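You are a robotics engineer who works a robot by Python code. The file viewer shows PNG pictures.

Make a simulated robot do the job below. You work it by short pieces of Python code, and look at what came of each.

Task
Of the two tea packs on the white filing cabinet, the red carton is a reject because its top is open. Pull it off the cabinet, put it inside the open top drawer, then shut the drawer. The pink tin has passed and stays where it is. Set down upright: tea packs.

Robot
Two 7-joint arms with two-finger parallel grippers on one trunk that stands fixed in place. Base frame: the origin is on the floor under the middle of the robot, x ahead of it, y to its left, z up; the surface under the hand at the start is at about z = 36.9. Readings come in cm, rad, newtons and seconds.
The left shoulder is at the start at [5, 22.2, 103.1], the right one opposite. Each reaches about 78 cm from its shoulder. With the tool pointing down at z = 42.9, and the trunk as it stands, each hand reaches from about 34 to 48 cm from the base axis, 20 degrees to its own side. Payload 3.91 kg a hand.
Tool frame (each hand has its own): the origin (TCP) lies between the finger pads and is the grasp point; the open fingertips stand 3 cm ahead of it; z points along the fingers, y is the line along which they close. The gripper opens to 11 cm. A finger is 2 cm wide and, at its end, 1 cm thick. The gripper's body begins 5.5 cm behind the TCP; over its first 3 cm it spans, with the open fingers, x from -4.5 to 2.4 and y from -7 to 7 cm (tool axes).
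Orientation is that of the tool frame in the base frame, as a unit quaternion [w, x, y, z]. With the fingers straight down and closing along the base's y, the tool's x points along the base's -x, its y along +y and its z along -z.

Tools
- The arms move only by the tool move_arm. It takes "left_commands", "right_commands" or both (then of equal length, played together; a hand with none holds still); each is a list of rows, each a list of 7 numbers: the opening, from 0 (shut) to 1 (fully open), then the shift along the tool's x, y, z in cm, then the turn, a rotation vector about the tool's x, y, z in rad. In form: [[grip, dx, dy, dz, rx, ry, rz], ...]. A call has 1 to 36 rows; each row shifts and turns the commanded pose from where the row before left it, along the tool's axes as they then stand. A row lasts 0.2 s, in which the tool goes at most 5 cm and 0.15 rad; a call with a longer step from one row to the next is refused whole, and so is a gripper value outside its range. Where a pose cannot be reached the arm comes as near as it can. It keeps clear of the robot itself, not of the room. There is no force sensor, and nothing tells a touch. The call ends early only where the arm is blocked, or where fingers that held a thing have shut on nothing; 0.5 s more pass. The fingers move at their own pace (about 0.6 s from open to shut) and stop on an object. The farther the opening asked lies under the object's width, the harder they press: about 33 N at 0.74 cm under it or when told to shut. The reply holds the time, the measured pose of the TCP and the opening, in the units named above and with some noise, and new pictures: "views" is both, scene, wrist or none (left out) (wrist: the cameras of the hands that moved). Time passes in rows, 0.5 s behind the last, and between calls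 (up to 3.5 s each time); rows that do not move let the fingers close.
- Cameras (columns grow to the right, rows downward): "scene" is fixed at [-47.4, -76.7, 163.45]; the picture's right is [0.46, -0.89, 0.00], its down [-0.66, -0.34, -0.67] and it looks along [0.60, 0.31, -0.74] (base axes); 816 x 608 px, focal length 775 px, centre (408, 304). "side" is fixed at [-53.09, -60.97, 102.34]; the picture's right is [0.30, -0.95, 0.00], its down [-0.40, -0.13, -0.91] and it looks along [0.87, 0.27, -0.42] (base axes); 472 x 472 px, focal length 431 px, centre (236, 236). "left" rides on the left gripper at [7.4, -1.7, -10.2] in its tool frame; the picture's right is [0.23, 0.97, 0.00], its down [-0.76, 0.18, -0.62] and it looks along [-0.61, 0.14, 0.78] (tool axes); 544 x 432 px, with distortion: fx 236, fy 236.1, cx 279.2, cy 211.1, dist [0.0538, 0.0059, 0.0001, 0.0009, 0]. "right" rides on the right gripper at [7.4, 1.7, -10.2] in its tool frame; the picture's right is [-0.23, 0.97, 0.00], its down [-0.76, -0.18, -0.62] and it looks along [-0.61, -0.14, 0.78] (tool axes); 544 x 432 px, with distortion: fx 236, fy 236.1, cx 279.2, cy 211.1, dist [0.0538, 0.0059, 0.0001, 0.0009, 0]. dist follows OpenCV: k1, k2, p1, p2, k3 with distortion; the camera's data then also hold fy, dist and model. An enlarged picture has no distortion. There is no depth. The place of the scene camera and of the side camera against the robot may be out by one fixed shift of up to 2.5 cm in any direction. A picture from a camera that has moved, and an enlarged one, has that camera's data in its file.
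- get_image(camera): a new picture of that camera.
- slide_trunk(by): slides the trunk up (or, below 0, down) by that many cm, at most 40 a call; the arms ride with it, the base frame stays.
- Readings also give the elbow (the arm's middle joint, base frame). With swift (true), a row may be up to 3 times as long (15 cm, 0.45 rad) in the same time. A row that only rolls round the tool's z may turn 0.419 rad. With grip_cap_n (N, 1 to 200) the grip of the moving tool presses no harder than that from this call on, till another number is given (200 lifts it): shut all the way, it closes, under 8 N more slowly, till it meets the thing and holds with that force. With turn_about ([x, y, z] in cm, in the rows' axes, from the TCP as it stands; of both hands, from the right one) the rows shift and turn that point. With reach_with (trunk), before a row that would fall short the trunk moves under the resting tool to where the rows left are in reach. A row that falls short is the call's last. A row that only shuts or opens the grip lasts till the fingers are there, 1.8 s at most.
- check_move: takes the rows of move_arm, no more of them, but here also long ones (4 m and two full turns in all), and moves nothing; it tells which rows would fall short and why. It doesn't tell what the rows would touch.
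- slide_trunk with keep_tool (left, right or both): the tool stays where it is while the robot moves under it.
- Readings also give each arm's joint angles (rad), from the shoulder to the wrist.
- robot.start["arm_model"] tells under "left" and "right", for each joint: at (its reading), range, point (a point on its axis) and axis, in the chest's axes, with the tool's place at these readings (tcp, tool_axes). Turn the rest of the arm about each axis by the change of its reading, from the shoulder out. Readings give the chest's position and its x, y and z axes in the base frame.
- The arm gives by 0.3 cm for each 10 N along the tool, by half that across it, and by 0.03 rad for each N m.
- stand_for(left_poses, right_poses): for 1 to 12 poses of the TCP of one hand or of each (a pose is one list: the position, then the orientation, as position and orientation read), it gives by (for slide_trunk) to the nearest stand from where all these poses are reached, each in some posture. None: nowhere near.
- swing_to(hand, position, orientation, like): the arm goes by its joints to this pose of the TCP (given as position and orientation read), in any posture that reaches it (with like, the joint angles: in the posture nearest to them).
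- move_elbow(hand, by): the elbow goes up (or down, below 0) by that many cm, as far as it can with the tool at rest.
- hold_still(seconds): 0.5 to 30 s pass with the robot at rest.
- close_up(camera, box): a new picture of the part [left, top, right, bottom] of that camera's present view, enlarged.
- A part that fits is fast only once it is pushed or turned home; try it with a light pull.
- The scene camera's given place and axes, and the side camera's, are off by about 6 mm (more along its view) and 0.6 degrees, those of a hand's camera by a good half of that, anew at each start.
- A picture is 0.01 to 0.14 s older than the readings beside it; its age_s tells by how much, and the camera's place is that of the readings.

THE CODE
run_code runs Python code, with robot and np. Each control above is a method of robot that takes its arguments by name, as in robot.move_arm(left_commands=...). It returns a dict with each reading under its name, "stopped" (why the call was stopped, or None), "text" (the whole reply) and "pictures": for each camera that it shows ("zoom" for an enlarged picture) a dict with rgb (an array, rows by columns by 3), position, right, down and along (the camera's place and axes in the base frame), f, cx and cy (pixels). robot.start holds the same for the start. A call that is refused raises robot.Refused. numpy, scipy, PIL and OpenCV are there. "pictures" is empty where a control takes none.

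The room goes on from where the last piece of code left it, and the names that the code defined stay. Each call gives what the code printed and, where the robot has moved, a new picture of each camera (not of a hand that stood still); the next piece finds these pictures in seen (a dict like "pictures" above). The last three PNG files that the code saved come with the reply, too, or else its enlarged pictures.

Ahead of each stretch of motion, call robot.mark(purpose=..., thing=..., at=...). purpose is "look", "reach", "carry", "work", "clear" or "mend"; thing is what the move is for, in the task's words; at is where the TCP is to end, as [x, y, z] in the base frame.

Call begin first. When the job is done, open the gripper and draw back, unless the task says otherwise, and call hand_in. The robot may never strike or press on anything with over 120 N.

Request:
begin()

```text
The code runs in /workdir/runs/start0.
time: 0.0
left_position: [46.64, -1.07, 93.48]
left_orientation: [0.0, -0.001, 1.0, 0.0]
left_gripper_width: 11.01
left_joint angles: [1.491, 0.084, -1.124, 1.33, 1.375, -1.976, 1.189]
left_elbow: [34.97, 22.79, 101.36]
right_position: [27.47, -37.55, 90.83]
right_orientation: [0.001, 0.001, 1.0, 0.0]
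right_gripper_width: 11.0
right_joint angles: [0.332, 2.126, -0.361, 2.281, 1.995, -1.257, 0.45]
right_elbow: [1.9, -47.91, 117.74]
trunk travel left (down, up): [-27.3, 21.0]
chest position: [0.03, -0.04, 102.98]
chest axes: [[1.0, 0.0, 0.0], [0.0, 1.0, 0.0], [0.0, 0.0, 1.0]]
at 0 s; pictures: scene, right, left, side
```

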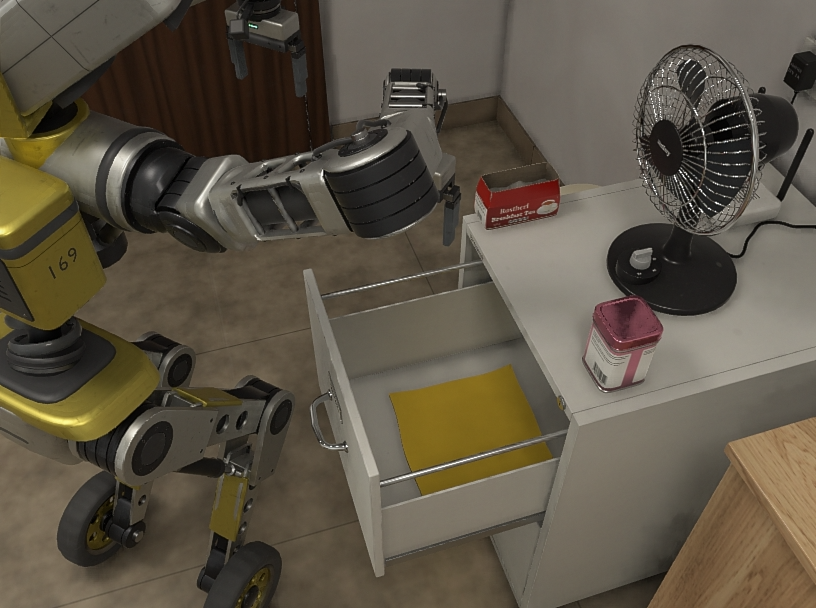

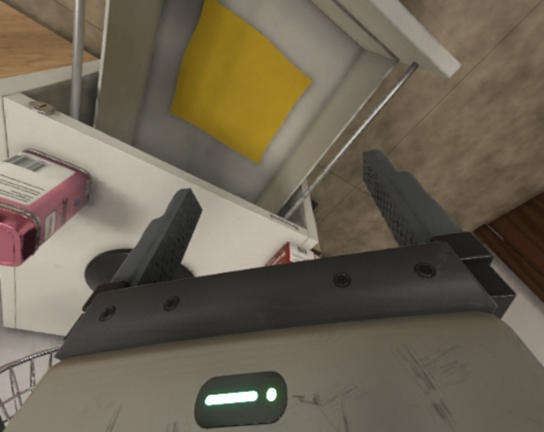

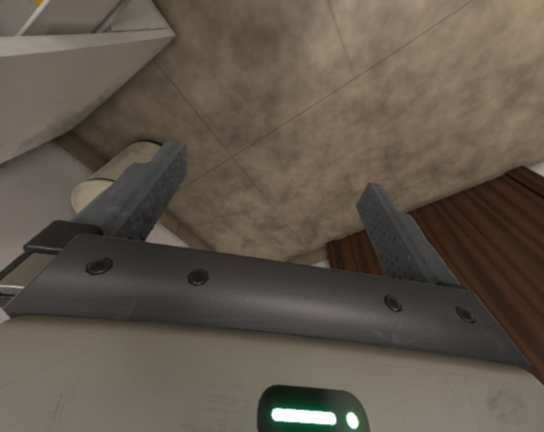

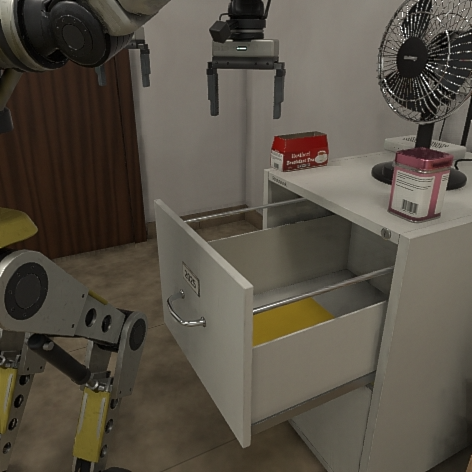

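```python
print(robot.start.keys())
print(robot.start['text'])
for k,v in robot.start['pictures'].items():
    print(k,{a:b for a,b in v.items() if a!='rgb'})
print(robot.start['arm_model'])
z1=robot.close_up(camera='scene',box=[450,140,590,245])
z2=robot.close_up(camera='side',box=[255,110,345,200])
z3=robot.close_up(camera='right',box=[220,180,360,290])
```

```text
dict_keys(['stopped', 'text', 'time', 'left_position', 'left_orientation', 'left_gripper_width', 'left_joint angles', 'left_elbow', 'right_position', 'right_orientation', 'right_gripper_width', 'right_joint angles', 'right_elbow', 'trunk travel left (down, up)', 'chest position', 'chest axes', 'pictures', 'arm_model'])
time: 0.0
left_position: [46.64, -1.07, 93.48]
left_orientation: [0.0, -0.001, 1.0, 0.0]
left_gripper_width: 11.01
left_joint angles: [1.491, 0.084, -1.124, 1.33, 1.375, -1.976, 1.189]
left_elbow: [34.97, 22.79, 101.36]
right_position: [27.47, -37.55, 90.83]
right_orientation: [0.001, 0.001, 1.0, 0.0]
right_gripper_width: 11.0
right_joint angles: [0.332, 2.126, -0.361, 2.281, 1.995, -1.257, 0.45]
right_elbow: [1.9, -47.91, 117.74]
trunk travel left (down, up): [-27.3, 21.0]
chest position: [0.03, -0.04, 102.98]
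chest axes: [[1.0, 0.0, 0.0], [0.0, 1.0, 0.0], [0.0, 0.0, 1.0]]
scene {'position': array([-47.4 , -76.7 , 163.45]), 'right': array([ 0.4631, -0.8863,  0.    ]), 'down': array([-0.6561, -0.3428, -0.6723]), 'along': array([ 0.5959,  0.3114, -0.7403]), 'f': 775.1, 'cx': 408.0, 'cy': 304.0, 'age_s': 0.049}
right {'position': array([ 20.08, -35.81, 101.07]), 'right': array([2.274e-01, 9.738e-01, 1.000e-04]), 'down': array([ 0.76  , -0.1776,  0.6251]), 'along': array([ 0.6088, -0.1421, -0.7805]), 'f': 236.0, 'cx': 279.2, 'cy': 211.1, 'fy': 236.1, 'dist': array([0.0538, 0.0059, 0.0001, 0.0009, 0.    ]), 'model': 'radial', 'age_s': 0.038}
left {'position': array([ 39.12,  -2.79, 103.59]), 'right': array([-2.280e-01,  9.736e-01,  3.000e-04]), 'down': array([0.7614, 0.1781, 0.6234]), 'along': array([ 0.6068,  0.1424, -0.782 ]), 'f': 236.0, 'cx': 279.2, 'cy': 211.1, 'fy': 236.1, 'dist': array([0.0538, 0.0059, 0.0001, 0.0009, 0.    ]), 'model': 'radial', 'age_s': 0.036}
side {'position': array([-53.09, -60.97, 102.34]), 'right': array([ 0.2997, -0.954 ,  0.    ]), 'down': array([-0.3997, -0.1256, -0.908 ]), 'along': array([ 0.8663,  0.2722, -0.419 ]), 'f': 431.4, 'cx': 236.0, 'cy': 236.0, 'age_s': 0.106}
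{'left': {'at': [1.49016, 0.08395, -1.12347, 1.32994, 1.37462, -1.97554, 1.18857], 'range': [[-1.15192, 2.96706], [-0.40143, 2.56563], [-2.56563, 2.56563], [0.03491, 2.51327], [-2.86234, 2.86234], [-2.00713, 2.00713], [-3.00197, 3.00197]], 'point': [[5.0, 15.78, 0.0], [5.0, 22.22, 0.0], [13.87, 22.97, -0.72], [34.78, 22.92, -1.54], [39.83, 15.66, 1.73], [46.56, -1.03, 9.44], [46.56, -1.03, 3.94]], 'axis': [[0.0, -1.0, 0.0], [0.0805, 0.0, 0.9968], [-0.9932, -0.0839, 0.0802], [-0.0364, -0.431, -0.9016], [-0.344, 0.8525, -0.3937], [-0.9274, -0.3742, 0.0001], [0.0002, -0.0001, 1.0]], 'slides': [False, False, False, False, False, False, False], 'tcp': [46.56, -1.03, -9.56], 'tool_axes': [[-1.0, -0.0014, 0.0002], [-0.0014, 1.0, 0.0001], [-0.0002, 0.0001, -1.0]]}, 'right': {'at': [0.33179, 2.12633, -0.36093, 2.2808, 1.99456, -1.25611, 0.45082], 'range': [[-1.15192, 2.96706], [-0.40143, 2.56563], [-2.56563, 2.56563], [0.03491, 2.51327], [-2.86234, 2.86234], [-2.00713, 2.00713], [-3.00197, 3.00197]], 'point': [[5.0, -15.78, 0.0], [5.0, -22.22, 0.0], [3.47, -29.81, 4.45], [1.85, -47.88, 14.88], [10.77, -45.61, 12.82], [27.55, -37.53, 6.77], [27.56, -37.54, 1.27]], 'axis': [[0.0, -1.0, 0.0], [-0.9455, 0.0, -0.3257], [-0.1718, -0.8496, 0.4987], [0.0749, 0.4935, 0.8665], [0.857, 0.4125, -0.309], [0.434, -0.9009, 0.001], [0.0009, -0.0006, -1.0]], 'slides': [False, False, False, False, False, False, False], 'tcp': [27.57, -37.54, -12.23], 'tool_axes': [[-1.0, 0.0019, -0.0009], [0.0019, 1.0, -0.0006], [0.0009, -0.0006, -1.0]]}}
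at 0 s; pictures: 002_zoom.png, 003_zoom.png, 004_zoom.png
```

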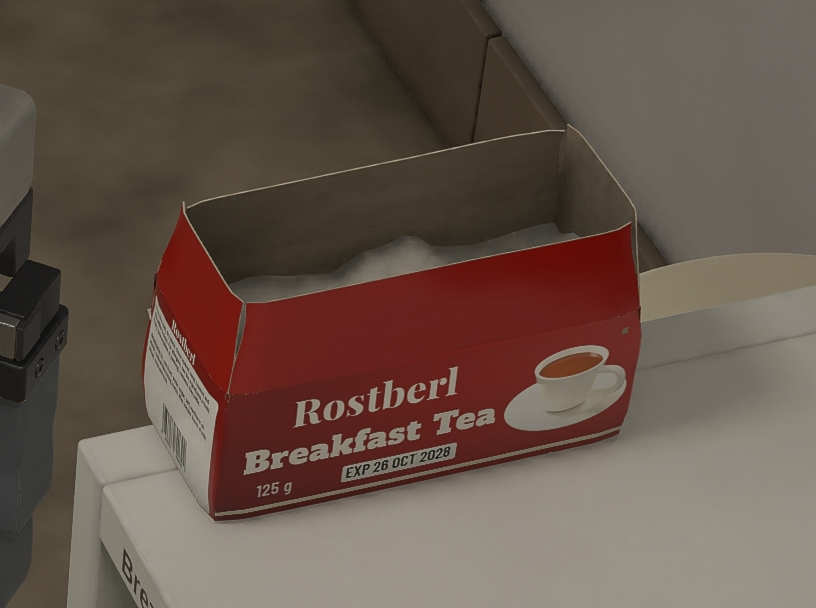

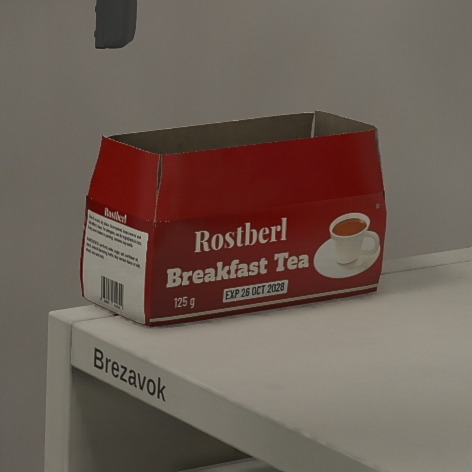

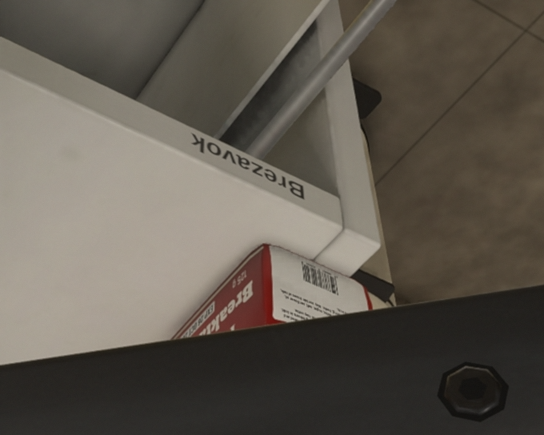

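```python
import cv2
from PIL import Image
from scipy.spatial.transform import Rotation as Rot
P0=robot.start['pictures']
Z1=z1['pictures']['zoom'];Z2=z2['pictures']['zoom'];Z3=z3['pictures']['zoom']
for Z in (Z1,Z2,Z3): print({a:b for a,b in Z.items() if a!='rgb'},Z['rgb'].shape)
def ray(p,u,v):
    if 'dist' in p and p['dist'] is not None:
        K=np.array([[p['f'],0,p['cx']],[0,p.get('fy',p['f']),p['cy']],[0,0,1.]])
        x,y=cv2.undistortPoints(np.array([[[u,v]]],float),K,np.array(p['dist'],float))[0,0]
    else:
        x=(u-p['cx'])/p['f'];y=(v-p['cy'])/p.get('fy',p['f'])
    d=x*np.array(p['right'])+y*np.array(p['down'])+np.array(p['along'])
    return np.array(p['position'],float),d/np.linalg.norm(d)
def tri(*obs):
    A=np.zeros((3,3));b=np.zeros(3);rs=[]
    for p,u,v in obs:
        o,d=ray(p,u,v);M=np.eye(3)-np.outer(d,d);A+=M;b+=M@o;rs.append((o,M))
    X=np.linalg.solve(A,b)
    return np.round(X,2),[round(float(np.linalg.norm(M@(X-o))),2) for o,M in rs]
def onz(p,u,v,z):
    o,d=ray(p,u,v);return np.round(o+d*(z-o[2])/d[2],2)
def proj(p,X):
    X=np.array(X,float)-np.array(p['position'])
    x=X@np.array(p['right']);y=X@np.array(p['down']);z=X@np.array(p['along'])
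    x/=z;y/=z
    if 'dist' in p and p['dist'] is not None:
        k1,k2,p1,p2,k3=p['dist'];r2=x*x+y*y;s=1+k1*r2+k2*r2**2+k3*r2**3
        x,y=x*s+2*p1*x*y+p2*(r2+2*x*x),y*s+p1*(r2+2*y*y)+2*p2*x*y
    return np.array([p['f']*x+p['cx'],p.get('fy',p['f'])*y+p['cy']])
z4=robot.close_up(camera='scene',box=[280,230,600,470]);Z4=z4['pictures']['zoom']
z5=robot.close_up(camera='scene',box=[290,370,610,608]);Z5=z5['pictures']['zoom']
z6=robot.close_up(camera='side',box=[140,160,430,450]);Z6=z6['pictures']['zoom']
```

```text
{'position': array([-47.4 , -76.7 , 163.45]), 'right': array([ 0.4631, -0.8863,  0.    ]), 'down': array([-0.6561, -0.3428, -0.6723]), 'along': array([ 0.5959,  0.3114, -0.7403]), 'f': 4488.0, 'cx': -240.5, 'cy': 949.6, 'age_s': 0.049} (608, 816, 3)
{'position': array([-53.09, -60.97, 102.34]), 'right': array([ 0.2997, -0.954 ,  0.    ]), 'down': array([-0.3997, -0.1256, -0.908 ]), 'along': array([ 0.8663,  0.2722, -0.419 ]), 'f': 2262.6, 'cx': -99.6, 'cy': 660.8, 'age_s': 0.106} (472, 472, 3)
{'position': array([ 20.08, -35.81, 101.07]), 'right': array([2.274e-01, 9.738e-01, 1.000e-04]), 'down': array([ 0.76  , -0.1776,  0.6251]), 'along': array([ 0.6088, -0.1421, -0.7805]), 'f': 922.4, 'cx': 230.5, 'cy': 124.9, 'age_s': 0.038} (435, 544, 3)
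at 0 s; pictures: 005_zoom.png, 006_zoom.png, 007_zoom.png
```

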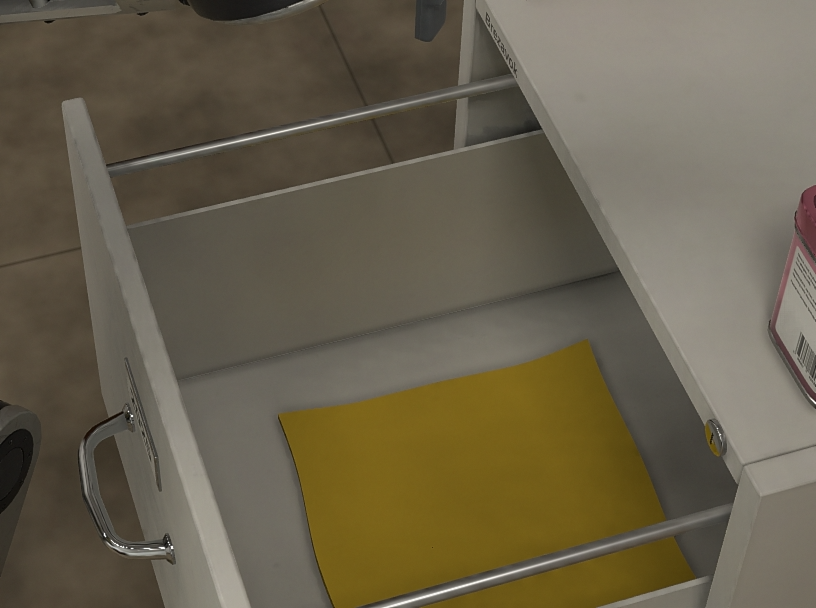

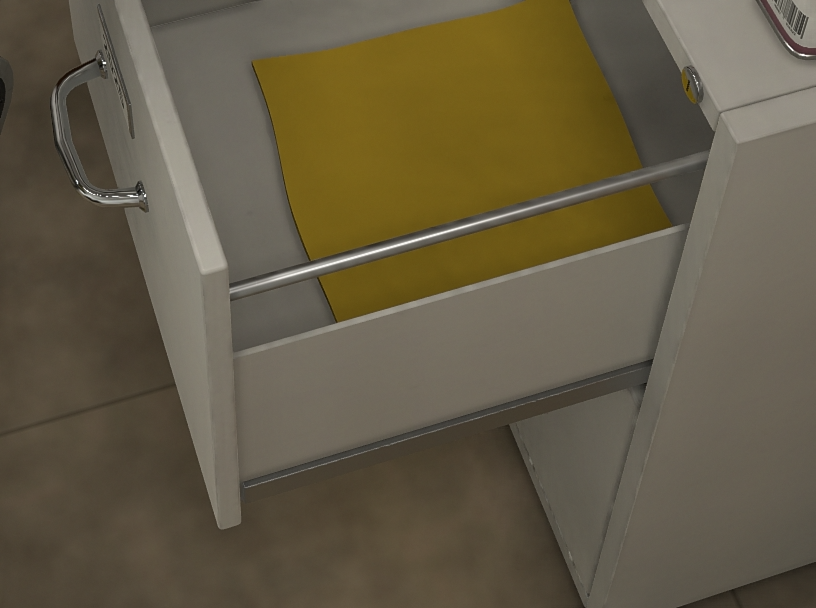

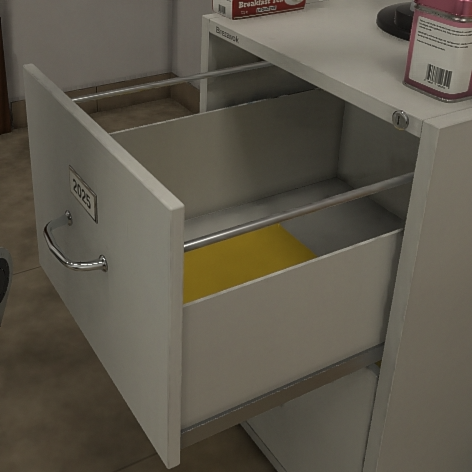

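```python
z7=robot.close_up(camera='right',box=[130,0,480,280]);Z7=z7['pictures']['zoom']
z8=robot.close_up(camera='right',box=[0,0,250,200]);Z8=z8['pictures']['zoom']
z9=robot.close_up(camera='side',box=[190,20,300,130]);Z9=z9['pictures']['zoom']
```

```text
at 0 s; pictures: 008_zoom.png, 009_zoom.png, 010_zoom.png
```

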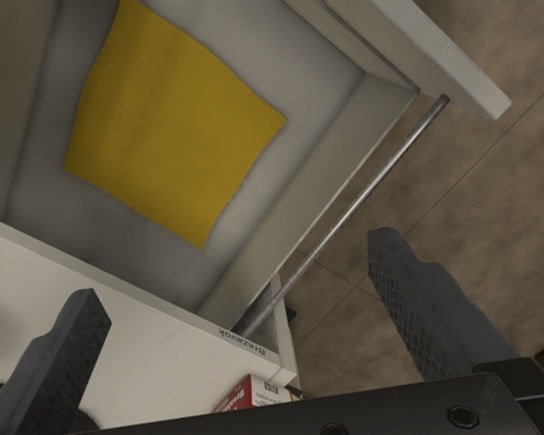

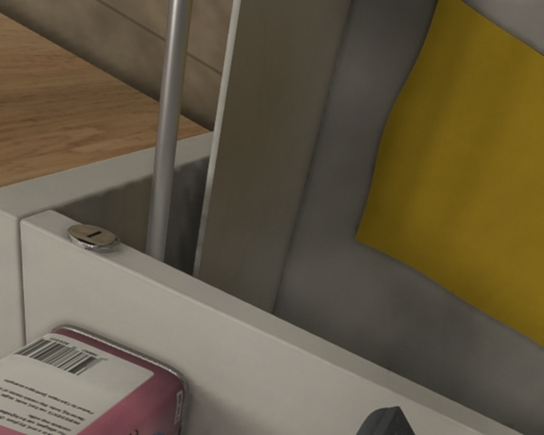

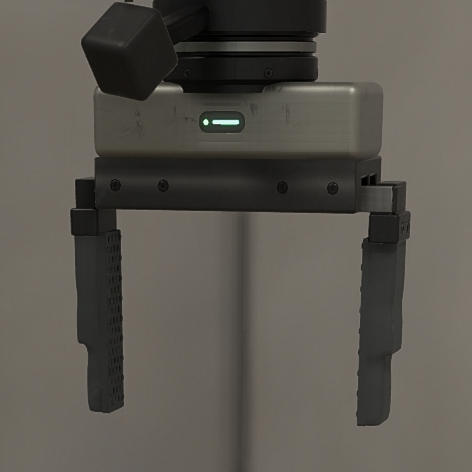

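```python
z10=robot.close_up(camera='scene',box=[200,0,340,105]);Z10=z10['pictures']['zoom']
z11=robot.close_up(camera='scene',box=[380,160,520,265]);Z11=z11['pictures']['zoom']
z12=robot.close_up(camera='side',box=[80,15,170,105]);Z12=z12['pictures']['zoom']
```

```text
at 0 s; pictures: 011_zoom.png, 012_zoom.png, 013_zoom.png
```

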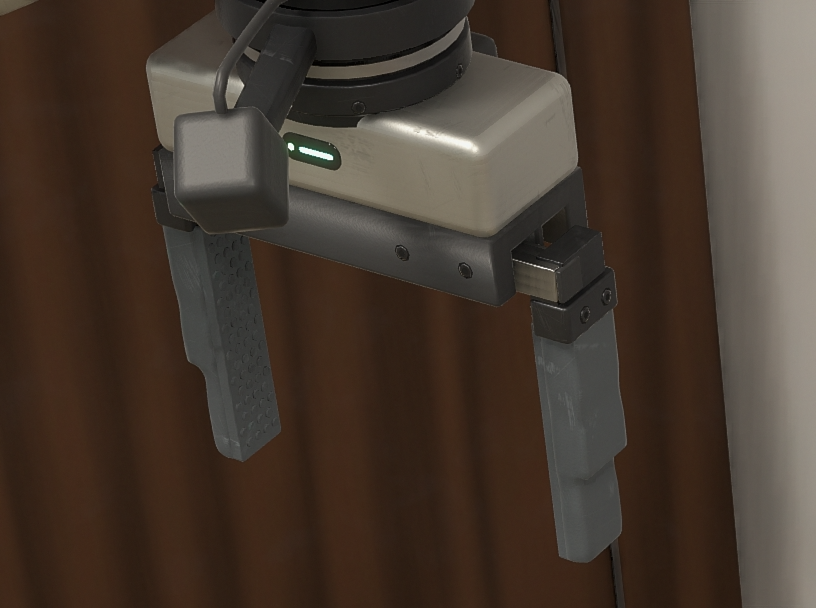

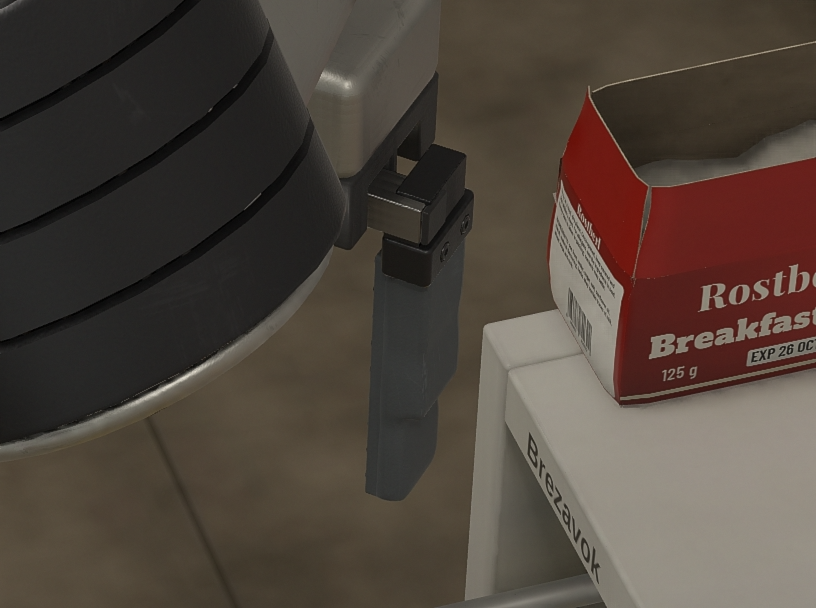

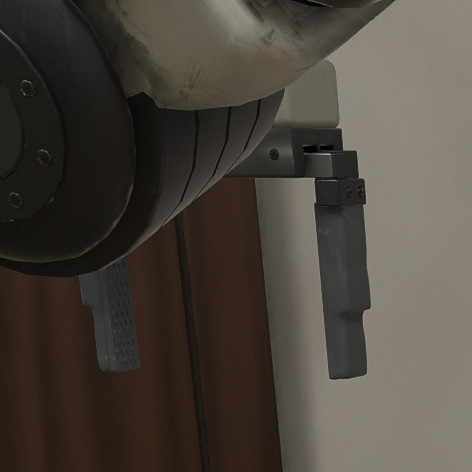

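```python
print('scene L+',proj(Z10,[46.64,4.93,90.48]),'obs ~ (248,443)')
print('scene L-',proj(Z10,[46.64,-7.07,90.48]),'obs ~ (590,545)')
print('scene R-',proj(Z11,[27.47,-43.55,87.83]),'obs ~ (402,477)')
print('side R+',proj(Z9,[27.47,-31.55,87.83]),'obs ~ (105,409)')
print('side R-',proj(Z9,[27.47,-43.55,87.83]),'obs ~ (373,423)')
print('side L+',proj(Z12,[46.64,4.93,90.48]),'obs ~ (119,369)')
print('side L-',proj(Z12,[46.64,-7.07,90.48]),'obs ~ (348,377)')
print('cab corner far',tri((Z1,79,440),(Z2,49,313),(Z3,380,246)))
print('carton near-front bottom',tri((Z1,215,521),(Z2,146,326),(Z3,266,243)))
print('carton near-back bottom',tri((Z1,619,437),(Z2,377,292)))
print('cab corner near seam',tri((Z4,743,465),(Z6,423,121),(Z8,20,219)))
print('drawer front far top outer',tri((Z4,63,102),(Z6,23,66),(Z7,511,103)))
print('yellow corner far back',tri((Z4,588,339),(Z6,278,224),(Z7,203,249)))
print('yellow corner far front',tri((Z4,279,414),(Z7,287,120)))
```

```text
scene L+ [253.07761127 414.51734895] obs ~ (248,443)
scene L- [588.33855848 516.48200284] obs ~ (590,545)
scene R- [378.90168435 443.47709194] obs ~ (402,477)
side R+ [110.82106609 425.36199711] obs ~ (105,409)
side R- [370.21314623 439.65580433] obs ~ (373,423)
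side L+ [135.41815553 385.4294378 ] obs ~ (119,369)
side L- [358.66408461 393.76048901] obs ~ (348,377)
cab corner far (array([ 50.85, -36.24,  71.54]), [0.78, 0.4, 0.53])
carton near-front bottom (array([ 49.48, -41.32,  71.58]), [0.94, 0.49, 0.53])
carton near-back bottom (array([ 57.22, -51.3 ,  72.17]), [0.51, 0.51])
cab corner near seam (array([ 20.37, -67.98,  70.63]), [0.83, 0.63, 0.37])
drawer front far top outer (array([ 28.91, -16.39,  68.25]), [0.87, 0.77, 0.64])
yellow corner far back (array([ 51.58, -49.72,  35.23]), [0.62, 0.56, 0.4])
yellow corner far front (array([ 33.85, -30.19,  33.17]), [0.3, 0.3])
at 0 s; pictures: none, as the robot has not moved
```

```python
def zoom(cam,box,name=None,gain=1.5,up=1):
    z=robot.close_up(camera=cam,box=box)['pictures']['zoom']
    im=np.clip(z['rgb'].astype(float)*gain,0,255).astype(np.uint8)
    if up!=1:
        im=cv2.resize(im,None,fx=up,fy=up,interpolation=cv2.INTER_CUBIC)
        z=dict(z);z['f']*=up;z['cx']=z['cx']*up;z['cy']=z['cy']*up;z['rgb']=im
    if name: Image.fromarray(im).save(name)
    return z
A1=zoom('side',[140,180,280,320],'a1.png',1.4,2)
A2=zoom('side',[230,210,430,410],'a2.png',1.5,2)
A3=zoom('right',[270,0,480,150],'a3.png',1.4,2)
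```

```text
at 0 s; pictures: a1.png, a2.png, a3.png
```

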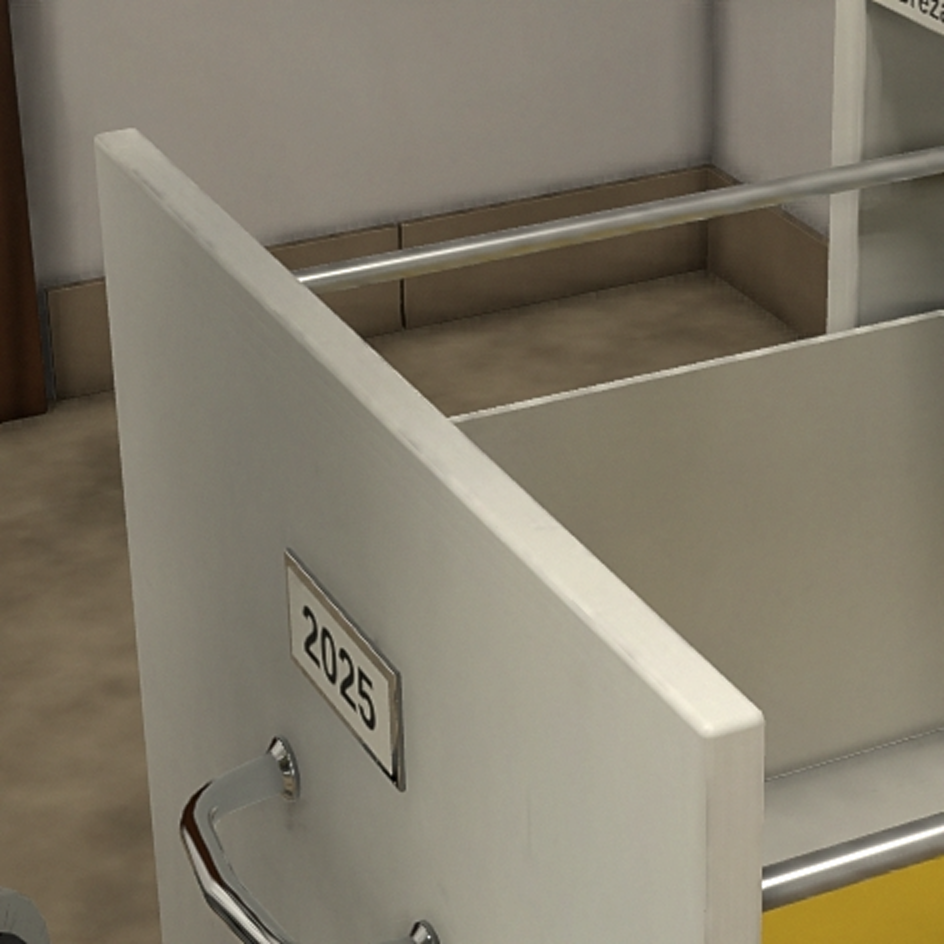

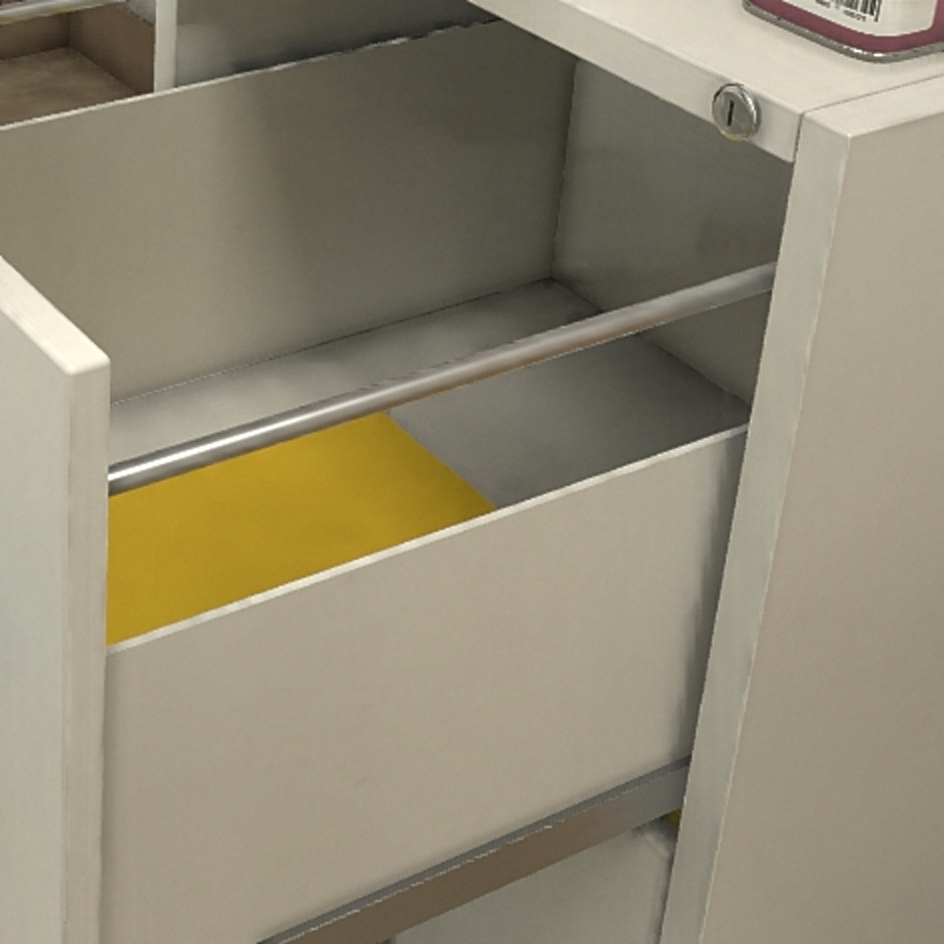

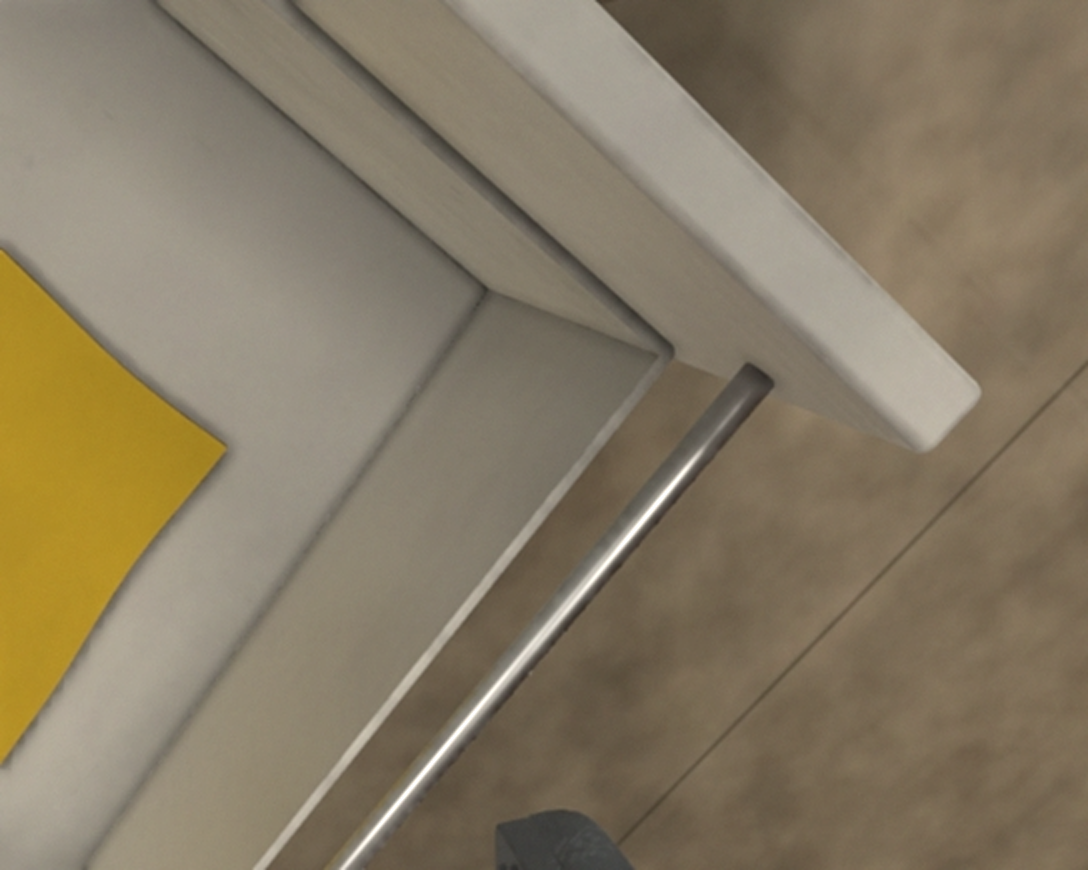

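```python
A4=zoom('left',[0,0,220,170],'a4.png',1.4,2)
A5=zoom('scene',[530,280,690,440],'a5.png',1.5,1)
A6=zoom('right',[140,120,420,260],'a6.png',1.5,2)
```

```text
at 0 s; pictures: a4.png, a5.png, a6.png
```

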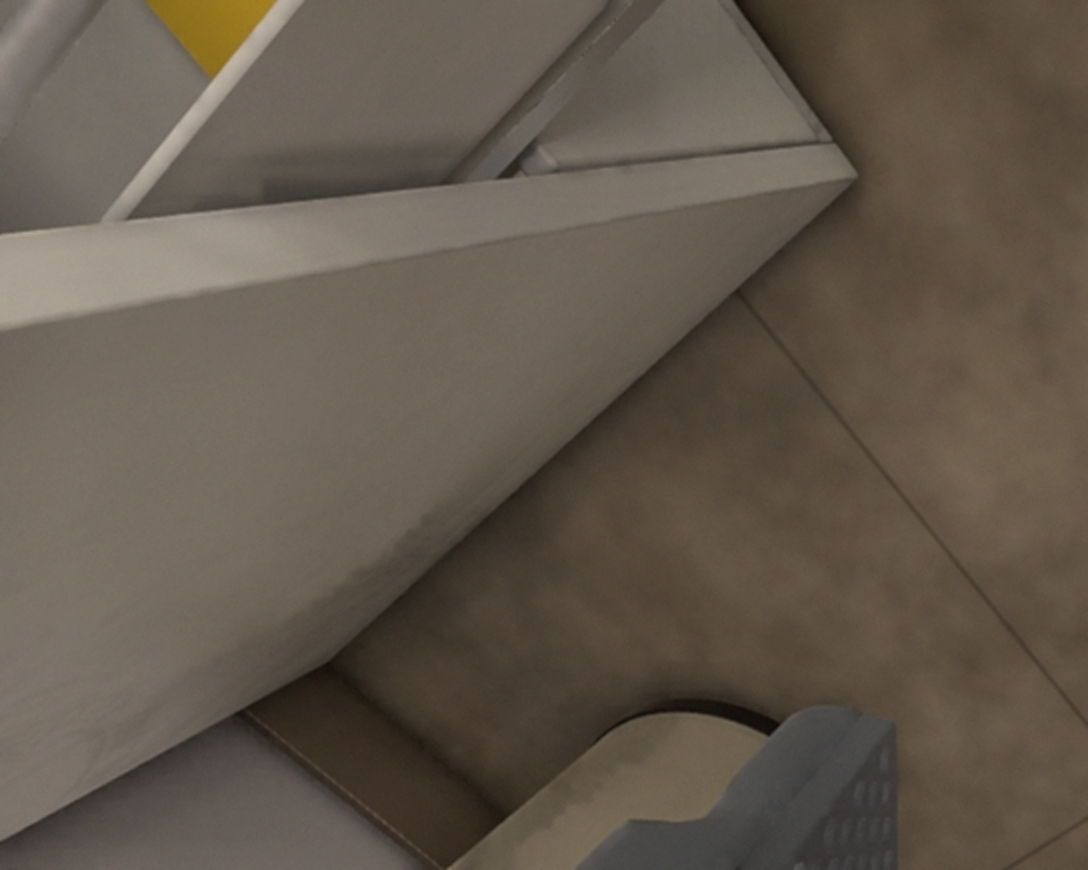

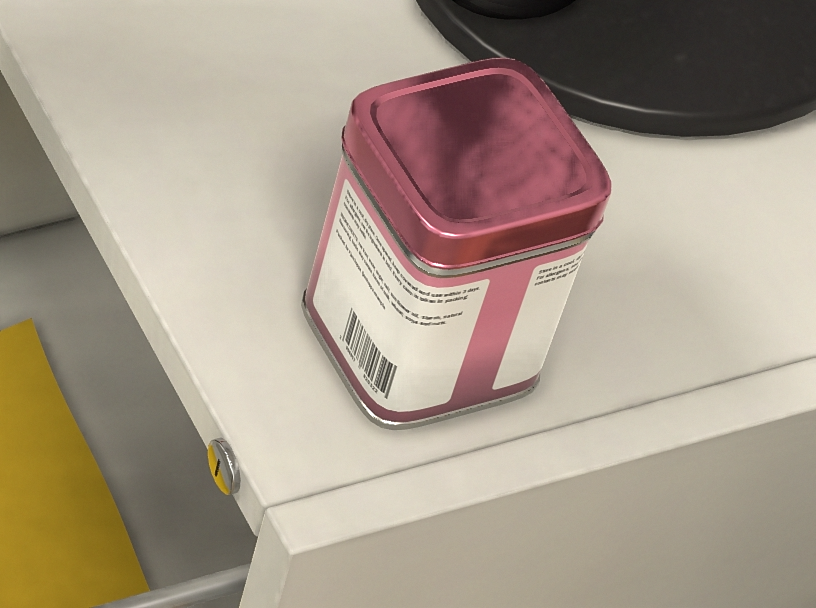

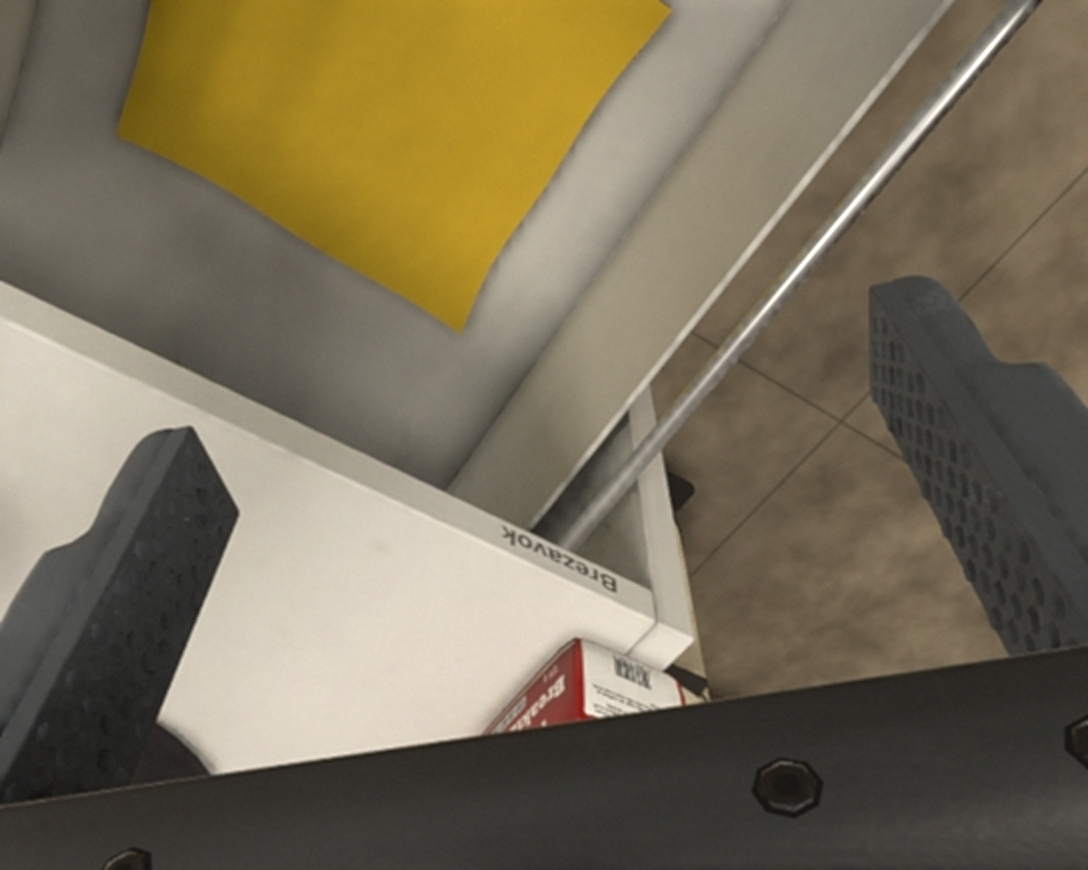

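```python
from scipy.optimize import least_squares
def camid(p):
    pos=np.array(p['position'])
    if np.allclose(pos,P0['scene']['position'],atol=.01): return 'scene'
    if np.allclose(pos,P0['side']['position'],atol=.01): return 'side'
    return p.get('cam','right')
A4['cam']='left'
CAL={'shift':np.zeros(3),'scene':np.zeros(6),'side':np.zeros(6),'right':np.zeros(6),'left':np.zeros(6)}
def cor(p,C=None):
    C=C or CAL;c=camid(p);q=dict(p)
    B=np.array([p['right'],p['down'],p['along']]).T
    q['position']=np.array(p['position'])+B@C[c][:3]+(C['shift'] if c in('scene','side') else 0)
    B2=B@Rot.from_rotvec(C[c][3:]).as_matrix()
    q['right'],q['down'],q['along']=B2.T
    return q
known=[([27.47,-32.05,87.83],A6,871,340),([27.47,-43.05,87.83],A6,214,469),
([46.64,4.43,90.48],Z10,262,445.5),([45.7,-6.57,90.48],Z10,559,555),([26.53,-43.05,87.83],Z11,366,491),
([27.47,-32.05,87.83],Z9,115.5,409),([26.53,-43.05,87.83],Z9,357,425),([46.64,4.43,90.48],Z12,128,369.5),([45.7,-6.57,90.48],Z12,329,379)]
ties={'cabfar':[(Z1,79,440),(Z2,49,313),(Z3,380,246)],
'seamfar':[(Z1,103,487),(Z2,72,323),(Z3,344,228)],
'cartonNF':[(Z1,215,521),(Z2,146,326),(Z3,266,243)],
'seamnear':[(A5,266,508),(A2,803,114),(Z8,20,219)],
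'cabnear':[(A5,291,553),(A2,848,136)],
'lock':[(A5,218,467),(A2,731,112),(Z8,93,235)],
'dfFarOut':[(Z4,62,102),(A1,95,137),(A3,983,390)],
'dfFarIn':[(Z4,82,97),(A1,135,128),(A3,927,454)],
'dfNearOut':[(Z5,202,273),(A1,706,735)],
'dfNearIn':[(Z5,227,267),(A1,764,718)],
'yFarBack':[(Z4,588,339),(A6,461,332)],
'yFarFront':[(Z4,279,414),(A3,227,447)],
'hFar':[(Z4,131,417),(A1,285,767)],
'hNear':[(Z4,169,548),(Z6,104,263)],
'roomcorner':[(P0['scene'],498,120),(A1,708,270)],
'cTopFF':[(Z1,184,202),(Z2,103,137)],
'cTopFB':[(Z1,568,124),(Z2,316,111)],
'cTopNF':[(Z1,245,302),(Z2,162,154)],
'cartonNB':[(Z1,619,437),(Z2,377,292)],
'dfNearBot':[(Z5,220,529),(Z6,168,469)],
}
def unpack(x):
    C={'shift':x[:3],'scene':x[3:9],'side':x[9:15],'right':x[15:21],'left':x[21:27]}
    return C,dict(zip(ties,x[27:].reshape(-1,3)))
def angres(p,X,u,v,C):
    q=cor(p,C);base={'scene':775,'side':431}.get(camid(p),236)
    return (proj(q,X)-[u,v])/p['f']*base
def res(x):
    C,T=unpack(x);r=[C['shift']/1.4]
    for c,s in(('scene',1),('side',1),('right',.55),('left',.55)):
        r+= [C[c][:3]/(np.array([.35,.35,.6])*s),C[c][3:]/(.0065*s)]
    for X,p,u,v in known: r.append(angres(p,X,u,v,C)/(2.0 if camid(p) in('right','left') else .7))
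    for k,o in ties.items():
        for p,u,v in o: r.append(angres(p,T[k],u,v,C)/.45)
    r.append(np.array([T['cabfar'][2]-T['cabnear'][2],T['seamfar'][2]-T['seamnear'][2],T['dfFarOut'][2]-T['dfNearOut'][2],T['dfFarIn'][2]-T['dfNearIn'][2]])/.1)
    r.append(np.array([T['roomcorner'][2]/.5,(T['yFarBack'][2]-T['yFarFront'][2])/.4]))
    r.append((T['dfNearBot']-T['dfNearOut'])[:2]/.15)
    return np.concatenate(r)
def fit():
    global CAL,T
    x0=np.concatenate([np.zeros(27)]+[tri(*o)[0] for o in ties.values()])
    s=least_squares(res,x0,loss='soft_l1')
    CAL,T=unpack(s.x);print('cost',s.cost)
    for k,v in CAL.items():print(k,np.round(v,4))
    for k,v in T.items():print(k,np.round(v,2),[np.round(angres(p,v,u,w,CAL),1).tolist() for p,u,w in ties[k]])
    for X,p,u,v in known: print(np.round(angres(p,X,u,v,CAL),1),end=' ')
fit()
```

```text
cost 10.277147195793704
shift [ 0.9551  0.7626 -0.8903]
scene [-0.187   0.0201  0.2516  0.0062  0.0003  0.0038]
side [ 0.1579 -0.0444  0.107  -0.0005  0.0035  0.003 ]
right [ 0.2177 -0.4703 -0.3735  0.0011  0.0008  0.0008]
left [ 0. -0. -0. -0. -0.  0.]
cabfar [ 51.72 -35.72  70.86] [[0.2, 0.1], [-0.0, -0.1], [0.1, -0.1]]
seamfar [ 50.15 -37.23  70.85] [[0.0, -0.2], [-0.1, 0.2], [-0.1, -0.1]]
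cartonNF [ 50.13 -40.9   71.01] [[-0.2, -0.3], [0.3, 0.2], [-0.1, -0.1]]
seamnear [ 20.16 -67.24  70.83] [[-0.1, -0.0], [-0.1, 0.1], [-0.1, 0.1]]
cabnear [ 18.67 -68.72  70.85] [[-0.1, -0.0], [0.1, 0.0]]
lock [ 21.78 -64.92  69.94] [[0.1, -0.0], [0.1, -0.1], [0.1, -0.1]]
dfFarOut [ 28.86 -16.22  68.48] [[0.0, 0.2], [-0.1, 0.0], [0.0, 0.1]]
dfFarIn [ 29.92 -17.19  68.5 ] [[0.2, 0.0], [0.1, 0.2], [0.2, -0.0]]
dfNearOut [ -0.74 -45.77  68.45] [[-0.2, 0.1], [0.1, -0.2]]
dfNearIn [  0.2  -46.8   68.49] [[-0.1, -0.0], [0.1, -0.0]]
yFarBack [ 50.41 -48.87  37.34] [[-0.1, 0.1], [-0.1, 0.2]]
yFarFront [ 32.43 -30.26  37.36] [[-0.0, 0.0], [-0.0, 0.0]]
hFar [ 17.78 -27.    52.86] [[-0.1, -0.0], [0.1, 0.0]]
hNear [  9.95 -34.72  52.96] [[0.3, 0.1], [-0.5, -0.1]]
roomcorner [ 1.8184e+02  6.2500e+00 -9.0000e-02] [[-0.1, 0.0], [0.2, -0.1]]
cTopFF [ 54.37 -37.49  78.88] [[0.1, 0.0], [-0.1, -0.0]]
cTopFB [ 63.05 -46.38  78.98] [[0.1, 0.1], [-0.2, -0.1]]
cTopNF [ 50.68 -41.04  79.06] [[0.1, 0.1], [-0.2, -0.1]]
cartonNB [ 59.28 -50.53  71.06] [[0.0, 0.0], [-0.0, -0.0]]
dfNearBot [ -0.8  -45.74  35.77] [[0.1, -0.1], [-0.0, 0.1]]
[-1.  -0.9] [ 1.3 -0.6] [ 0.4 -0.2] [-0.2 -0.3] [-0.8  0.3] [0.6 0.1] [-0.3  0.1] [ 0.3 -0.1] [-0.2 -0.2]
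at 0 s; pictures: none, as the robot has not moved
```

```python
U=np.array([1,-1,0])/2**.5;W=np.array([1,1,0])/2**.5;UP=np.array([0,0,1.])
def uw(X): X=np.array(X,float);return np.round([X@U,X@W,X[2]],2)
def B(u,w,z): return u*U+w*W+z*UP
def ctri(*o):
    X,e=tri(*[(cor(p),u,v) for p,u,v in o]);return uw(X),e
for k,v in T.items():print(k,uw(v))
print('crease NF',ctri((Z1,229,397),(Z2,155,222)))
print('crease NB',ctri((Z1,640,310),(Z2,385,192)))
print('crease FF',ctri((Z1,153,285),(Z2,86,198)))
print('top NB',ctri((Z1,632,223),(Z2,375,129)))
print('fan hub',ctri((P0['scene'],664,148),(P0['side'],411,58)))
print('fan base',uw(onz(cor(P0['scene']),671,268,72)),uw(onz(cor(P0['scene']),607,258,72)))
print('tin top',ctri((A5,480,145),(P0['side'],424,154)))
print('handle bar',ctri((Z4,85,445),(A1,197,822)),ctri((Z4,115,543),(Z6,72,264)))
print('cloth near back',uw(onz(cor(A6),117,133,37.3)),'near front',uw(onz(cor(Z7),124,-3,37.3)))
print('inner floor corner',uw(onz(cor(A3),487,290,36.9)))
A7=zoom('scene',[300,50,480,250],'a7.png',1.5,1)
A8=zoom('scene',[590,20,816,330],'a8.png',1.5,1)
A9=zoom('scene',[0,290,400,608],'a9.png',1.5,1)
```

```text
cabfar [61.84 11.31 70.86]
seamfar [61.78  9.14 70.85]
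cartonNF [64.37  6.53 71.01]
seamnear [ 61.8  -33.29  70.83]
cabnear [ 61.79 -35.39  70.85]
lock [ 61.3  -30.5   69.94]
dfFarOut [31.88  8.93 68.48]
dfFarIn [33.31  9.   68.5 ]
dfNearOut [ 31.84 -32.89  68.45]
dfNearIn [ 33.23 -32.95  68.49]
yFarBack [70.2   1.09 37.34]
yFarFront [44.32  1.53 37.36]
hFar [31.66 -6.52 52.86]
hNear [ 31.59 -17.52  52.96]
roomcorner [ 1.2416e+02  1.3300e+02 -9.0000e-02]
cTopFF [64.95 11.93 78.88]
cTopFB [77.38 11.79 78.98]
cTopNF [64.86  6.82 79.06]
cartonNB [77.65  6.19 71.06]
dfNearBot [ 31.78 -32.91  35.77]
crease NF (array([64.33,  6.26, 76.07]), [0.02, 0.02])
crease NB (array([77.63,  6.25, 76.01]), [0.02, 0.02])
crease FF (array([64.07, 11.8 , 76.06]), [0.02, 0.02])
top NB (array([77.15,  6.82, 78.99]), [0.01, 0.01])
fan hub (array([ 81.53, -12.15,  97.48]), [0.05, 0.05])
fan base [ 89.46 -12.57  72.  ] [80.51 -7.21 72.  ]
tin top (array([ 70.91, -27.94,  82.43]), [0.03, 0.03])
handle bar (array([28.24, -7.74, 52.66]), [0.08, 0.08]) (array([ 28.3 , -16.08,  53.  ]), [0.01, 0.01])
cloth near back [ 69.38 -25.07  37.3 ] near front [ 44.18 -24.44  37.3 ]
inner floor corner [33.85  7.38 36.9 ]
at 0 s; pictures: a7.png, a8.png, a9.png
```

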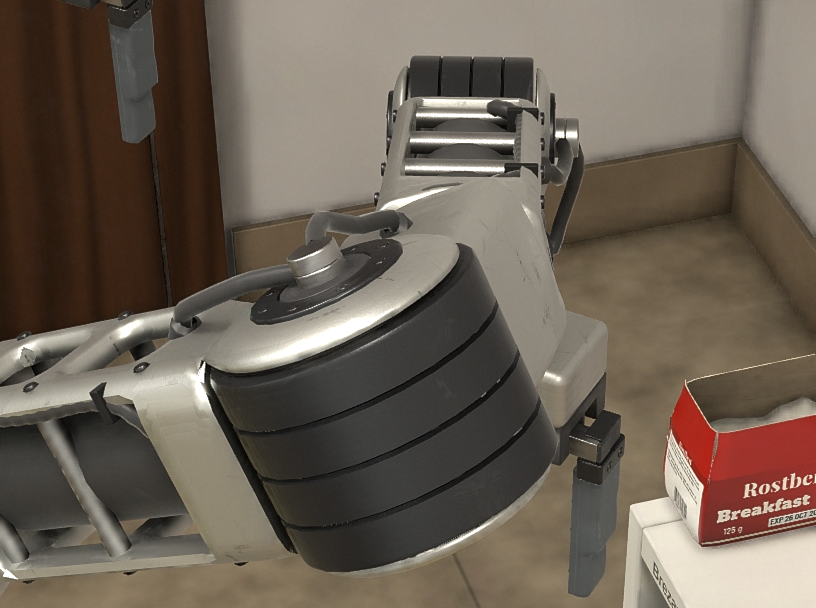

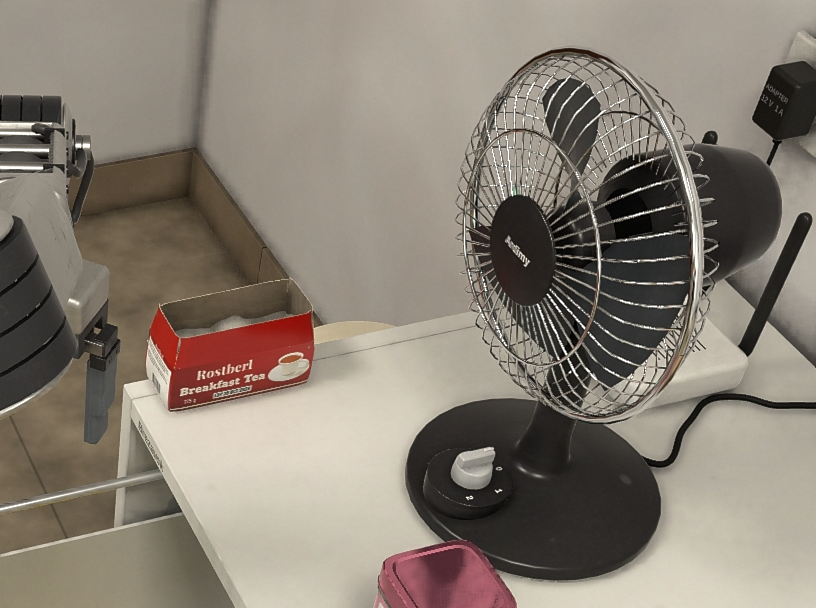

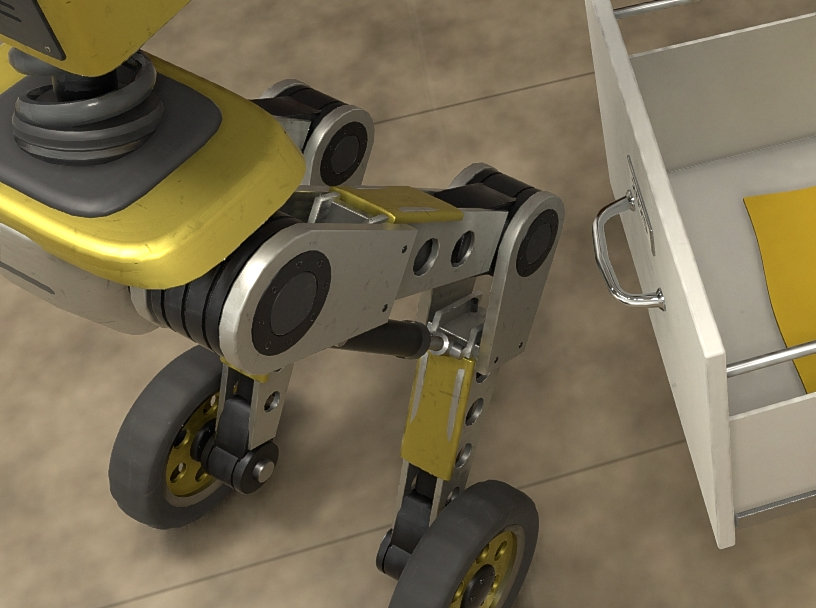

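```python
print('knee',tri((cor(A9),537,236),(cor(P0['side']),139,334)))
def Rtool(yaw=-45,tilt=0):
    # yaw about base z from fingers-down start; tilt: fingers swing toward the tool's forward (-x) direction
    R0=np.diag([-1.,1,-1])
    return Rot.from_euler('z',yaw,degrees=True).as_matrix()@Rot.from_euler('y',-tilt,degrees=True).as_matrix()@R0
def quat(R):
    q=Rot.from_matrix(R).as_quat();return [float(q[3]),float(q[0]),float(q[1]),float(q[2])]
def Rq(q): return Rot.from_quat([q[1],q[2],q[3],q[0]]).as_matrix()
def rows_from(p,R,poses):
    rows=[];p=np.array(p,float)
    for g,p2,R2 in poses:
        d=R.T@(np.array(p2)-p);rv=Rot.from_matrix(R.T@R2).as_rotvec()
        rows.append([float(g)]+[float(a) for a in d]+[float(a) for a in rv]);p=np.array(p2,float);R=R2
    return rows
p0=np.array(robot.start['right_position']);R0=Rq(robot.start['right_orientation'])
print(np.round(Rtool(-45,30),2))
RG=Rtool()
poses=[(1,B(71,9.3,86),RG),(1,B(71,9.3,75),RG),(1,B(70,9.3,80),RG),(1,B(51,-11,80),RG),(1,B(51,-11,41.3),RG),(1,B(48,-11,76),RG),(1,B(26,-11,76),Rtool(-45,30)),(1,B(26,-11,65),Rtool(-45,30)),(1,B(60,-11,65),Rtool(-45,45))]
r=robot.check_move(right_commands=rows_from(p0,R0,poses));print(r)
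```

```text
knee (array([ 16.9 , -15.8 ,  40.73]), [0.26, 0.26])
[[-0.61  0.71  0.35]
 [ 0.61  0.71 -0.35]
 [-0.5   0.   -0.87]]
{'stopped': None, 'text': 'right hand would fall short: row 7, 8, 9 (row 7: joint 4 at its end (1 is at the shoulder); short by 16.1 cm and 0.384 rad; another posture of the arm reaches the last pose; with reach_with the robot looks for a place from which the rows are in reach)', 'right hand would fall short': 'row 7, 8, 9 (row 7: joint 4 at its end (1 is at the shoulder); short by 16.1 cm and 0.384 rad; another posture of the arm reaches the last pose; with reach_with the robot looks for a place from which the rows are in reach)', 'pictures': {}}
at 0 s; pictures: scene, side
```

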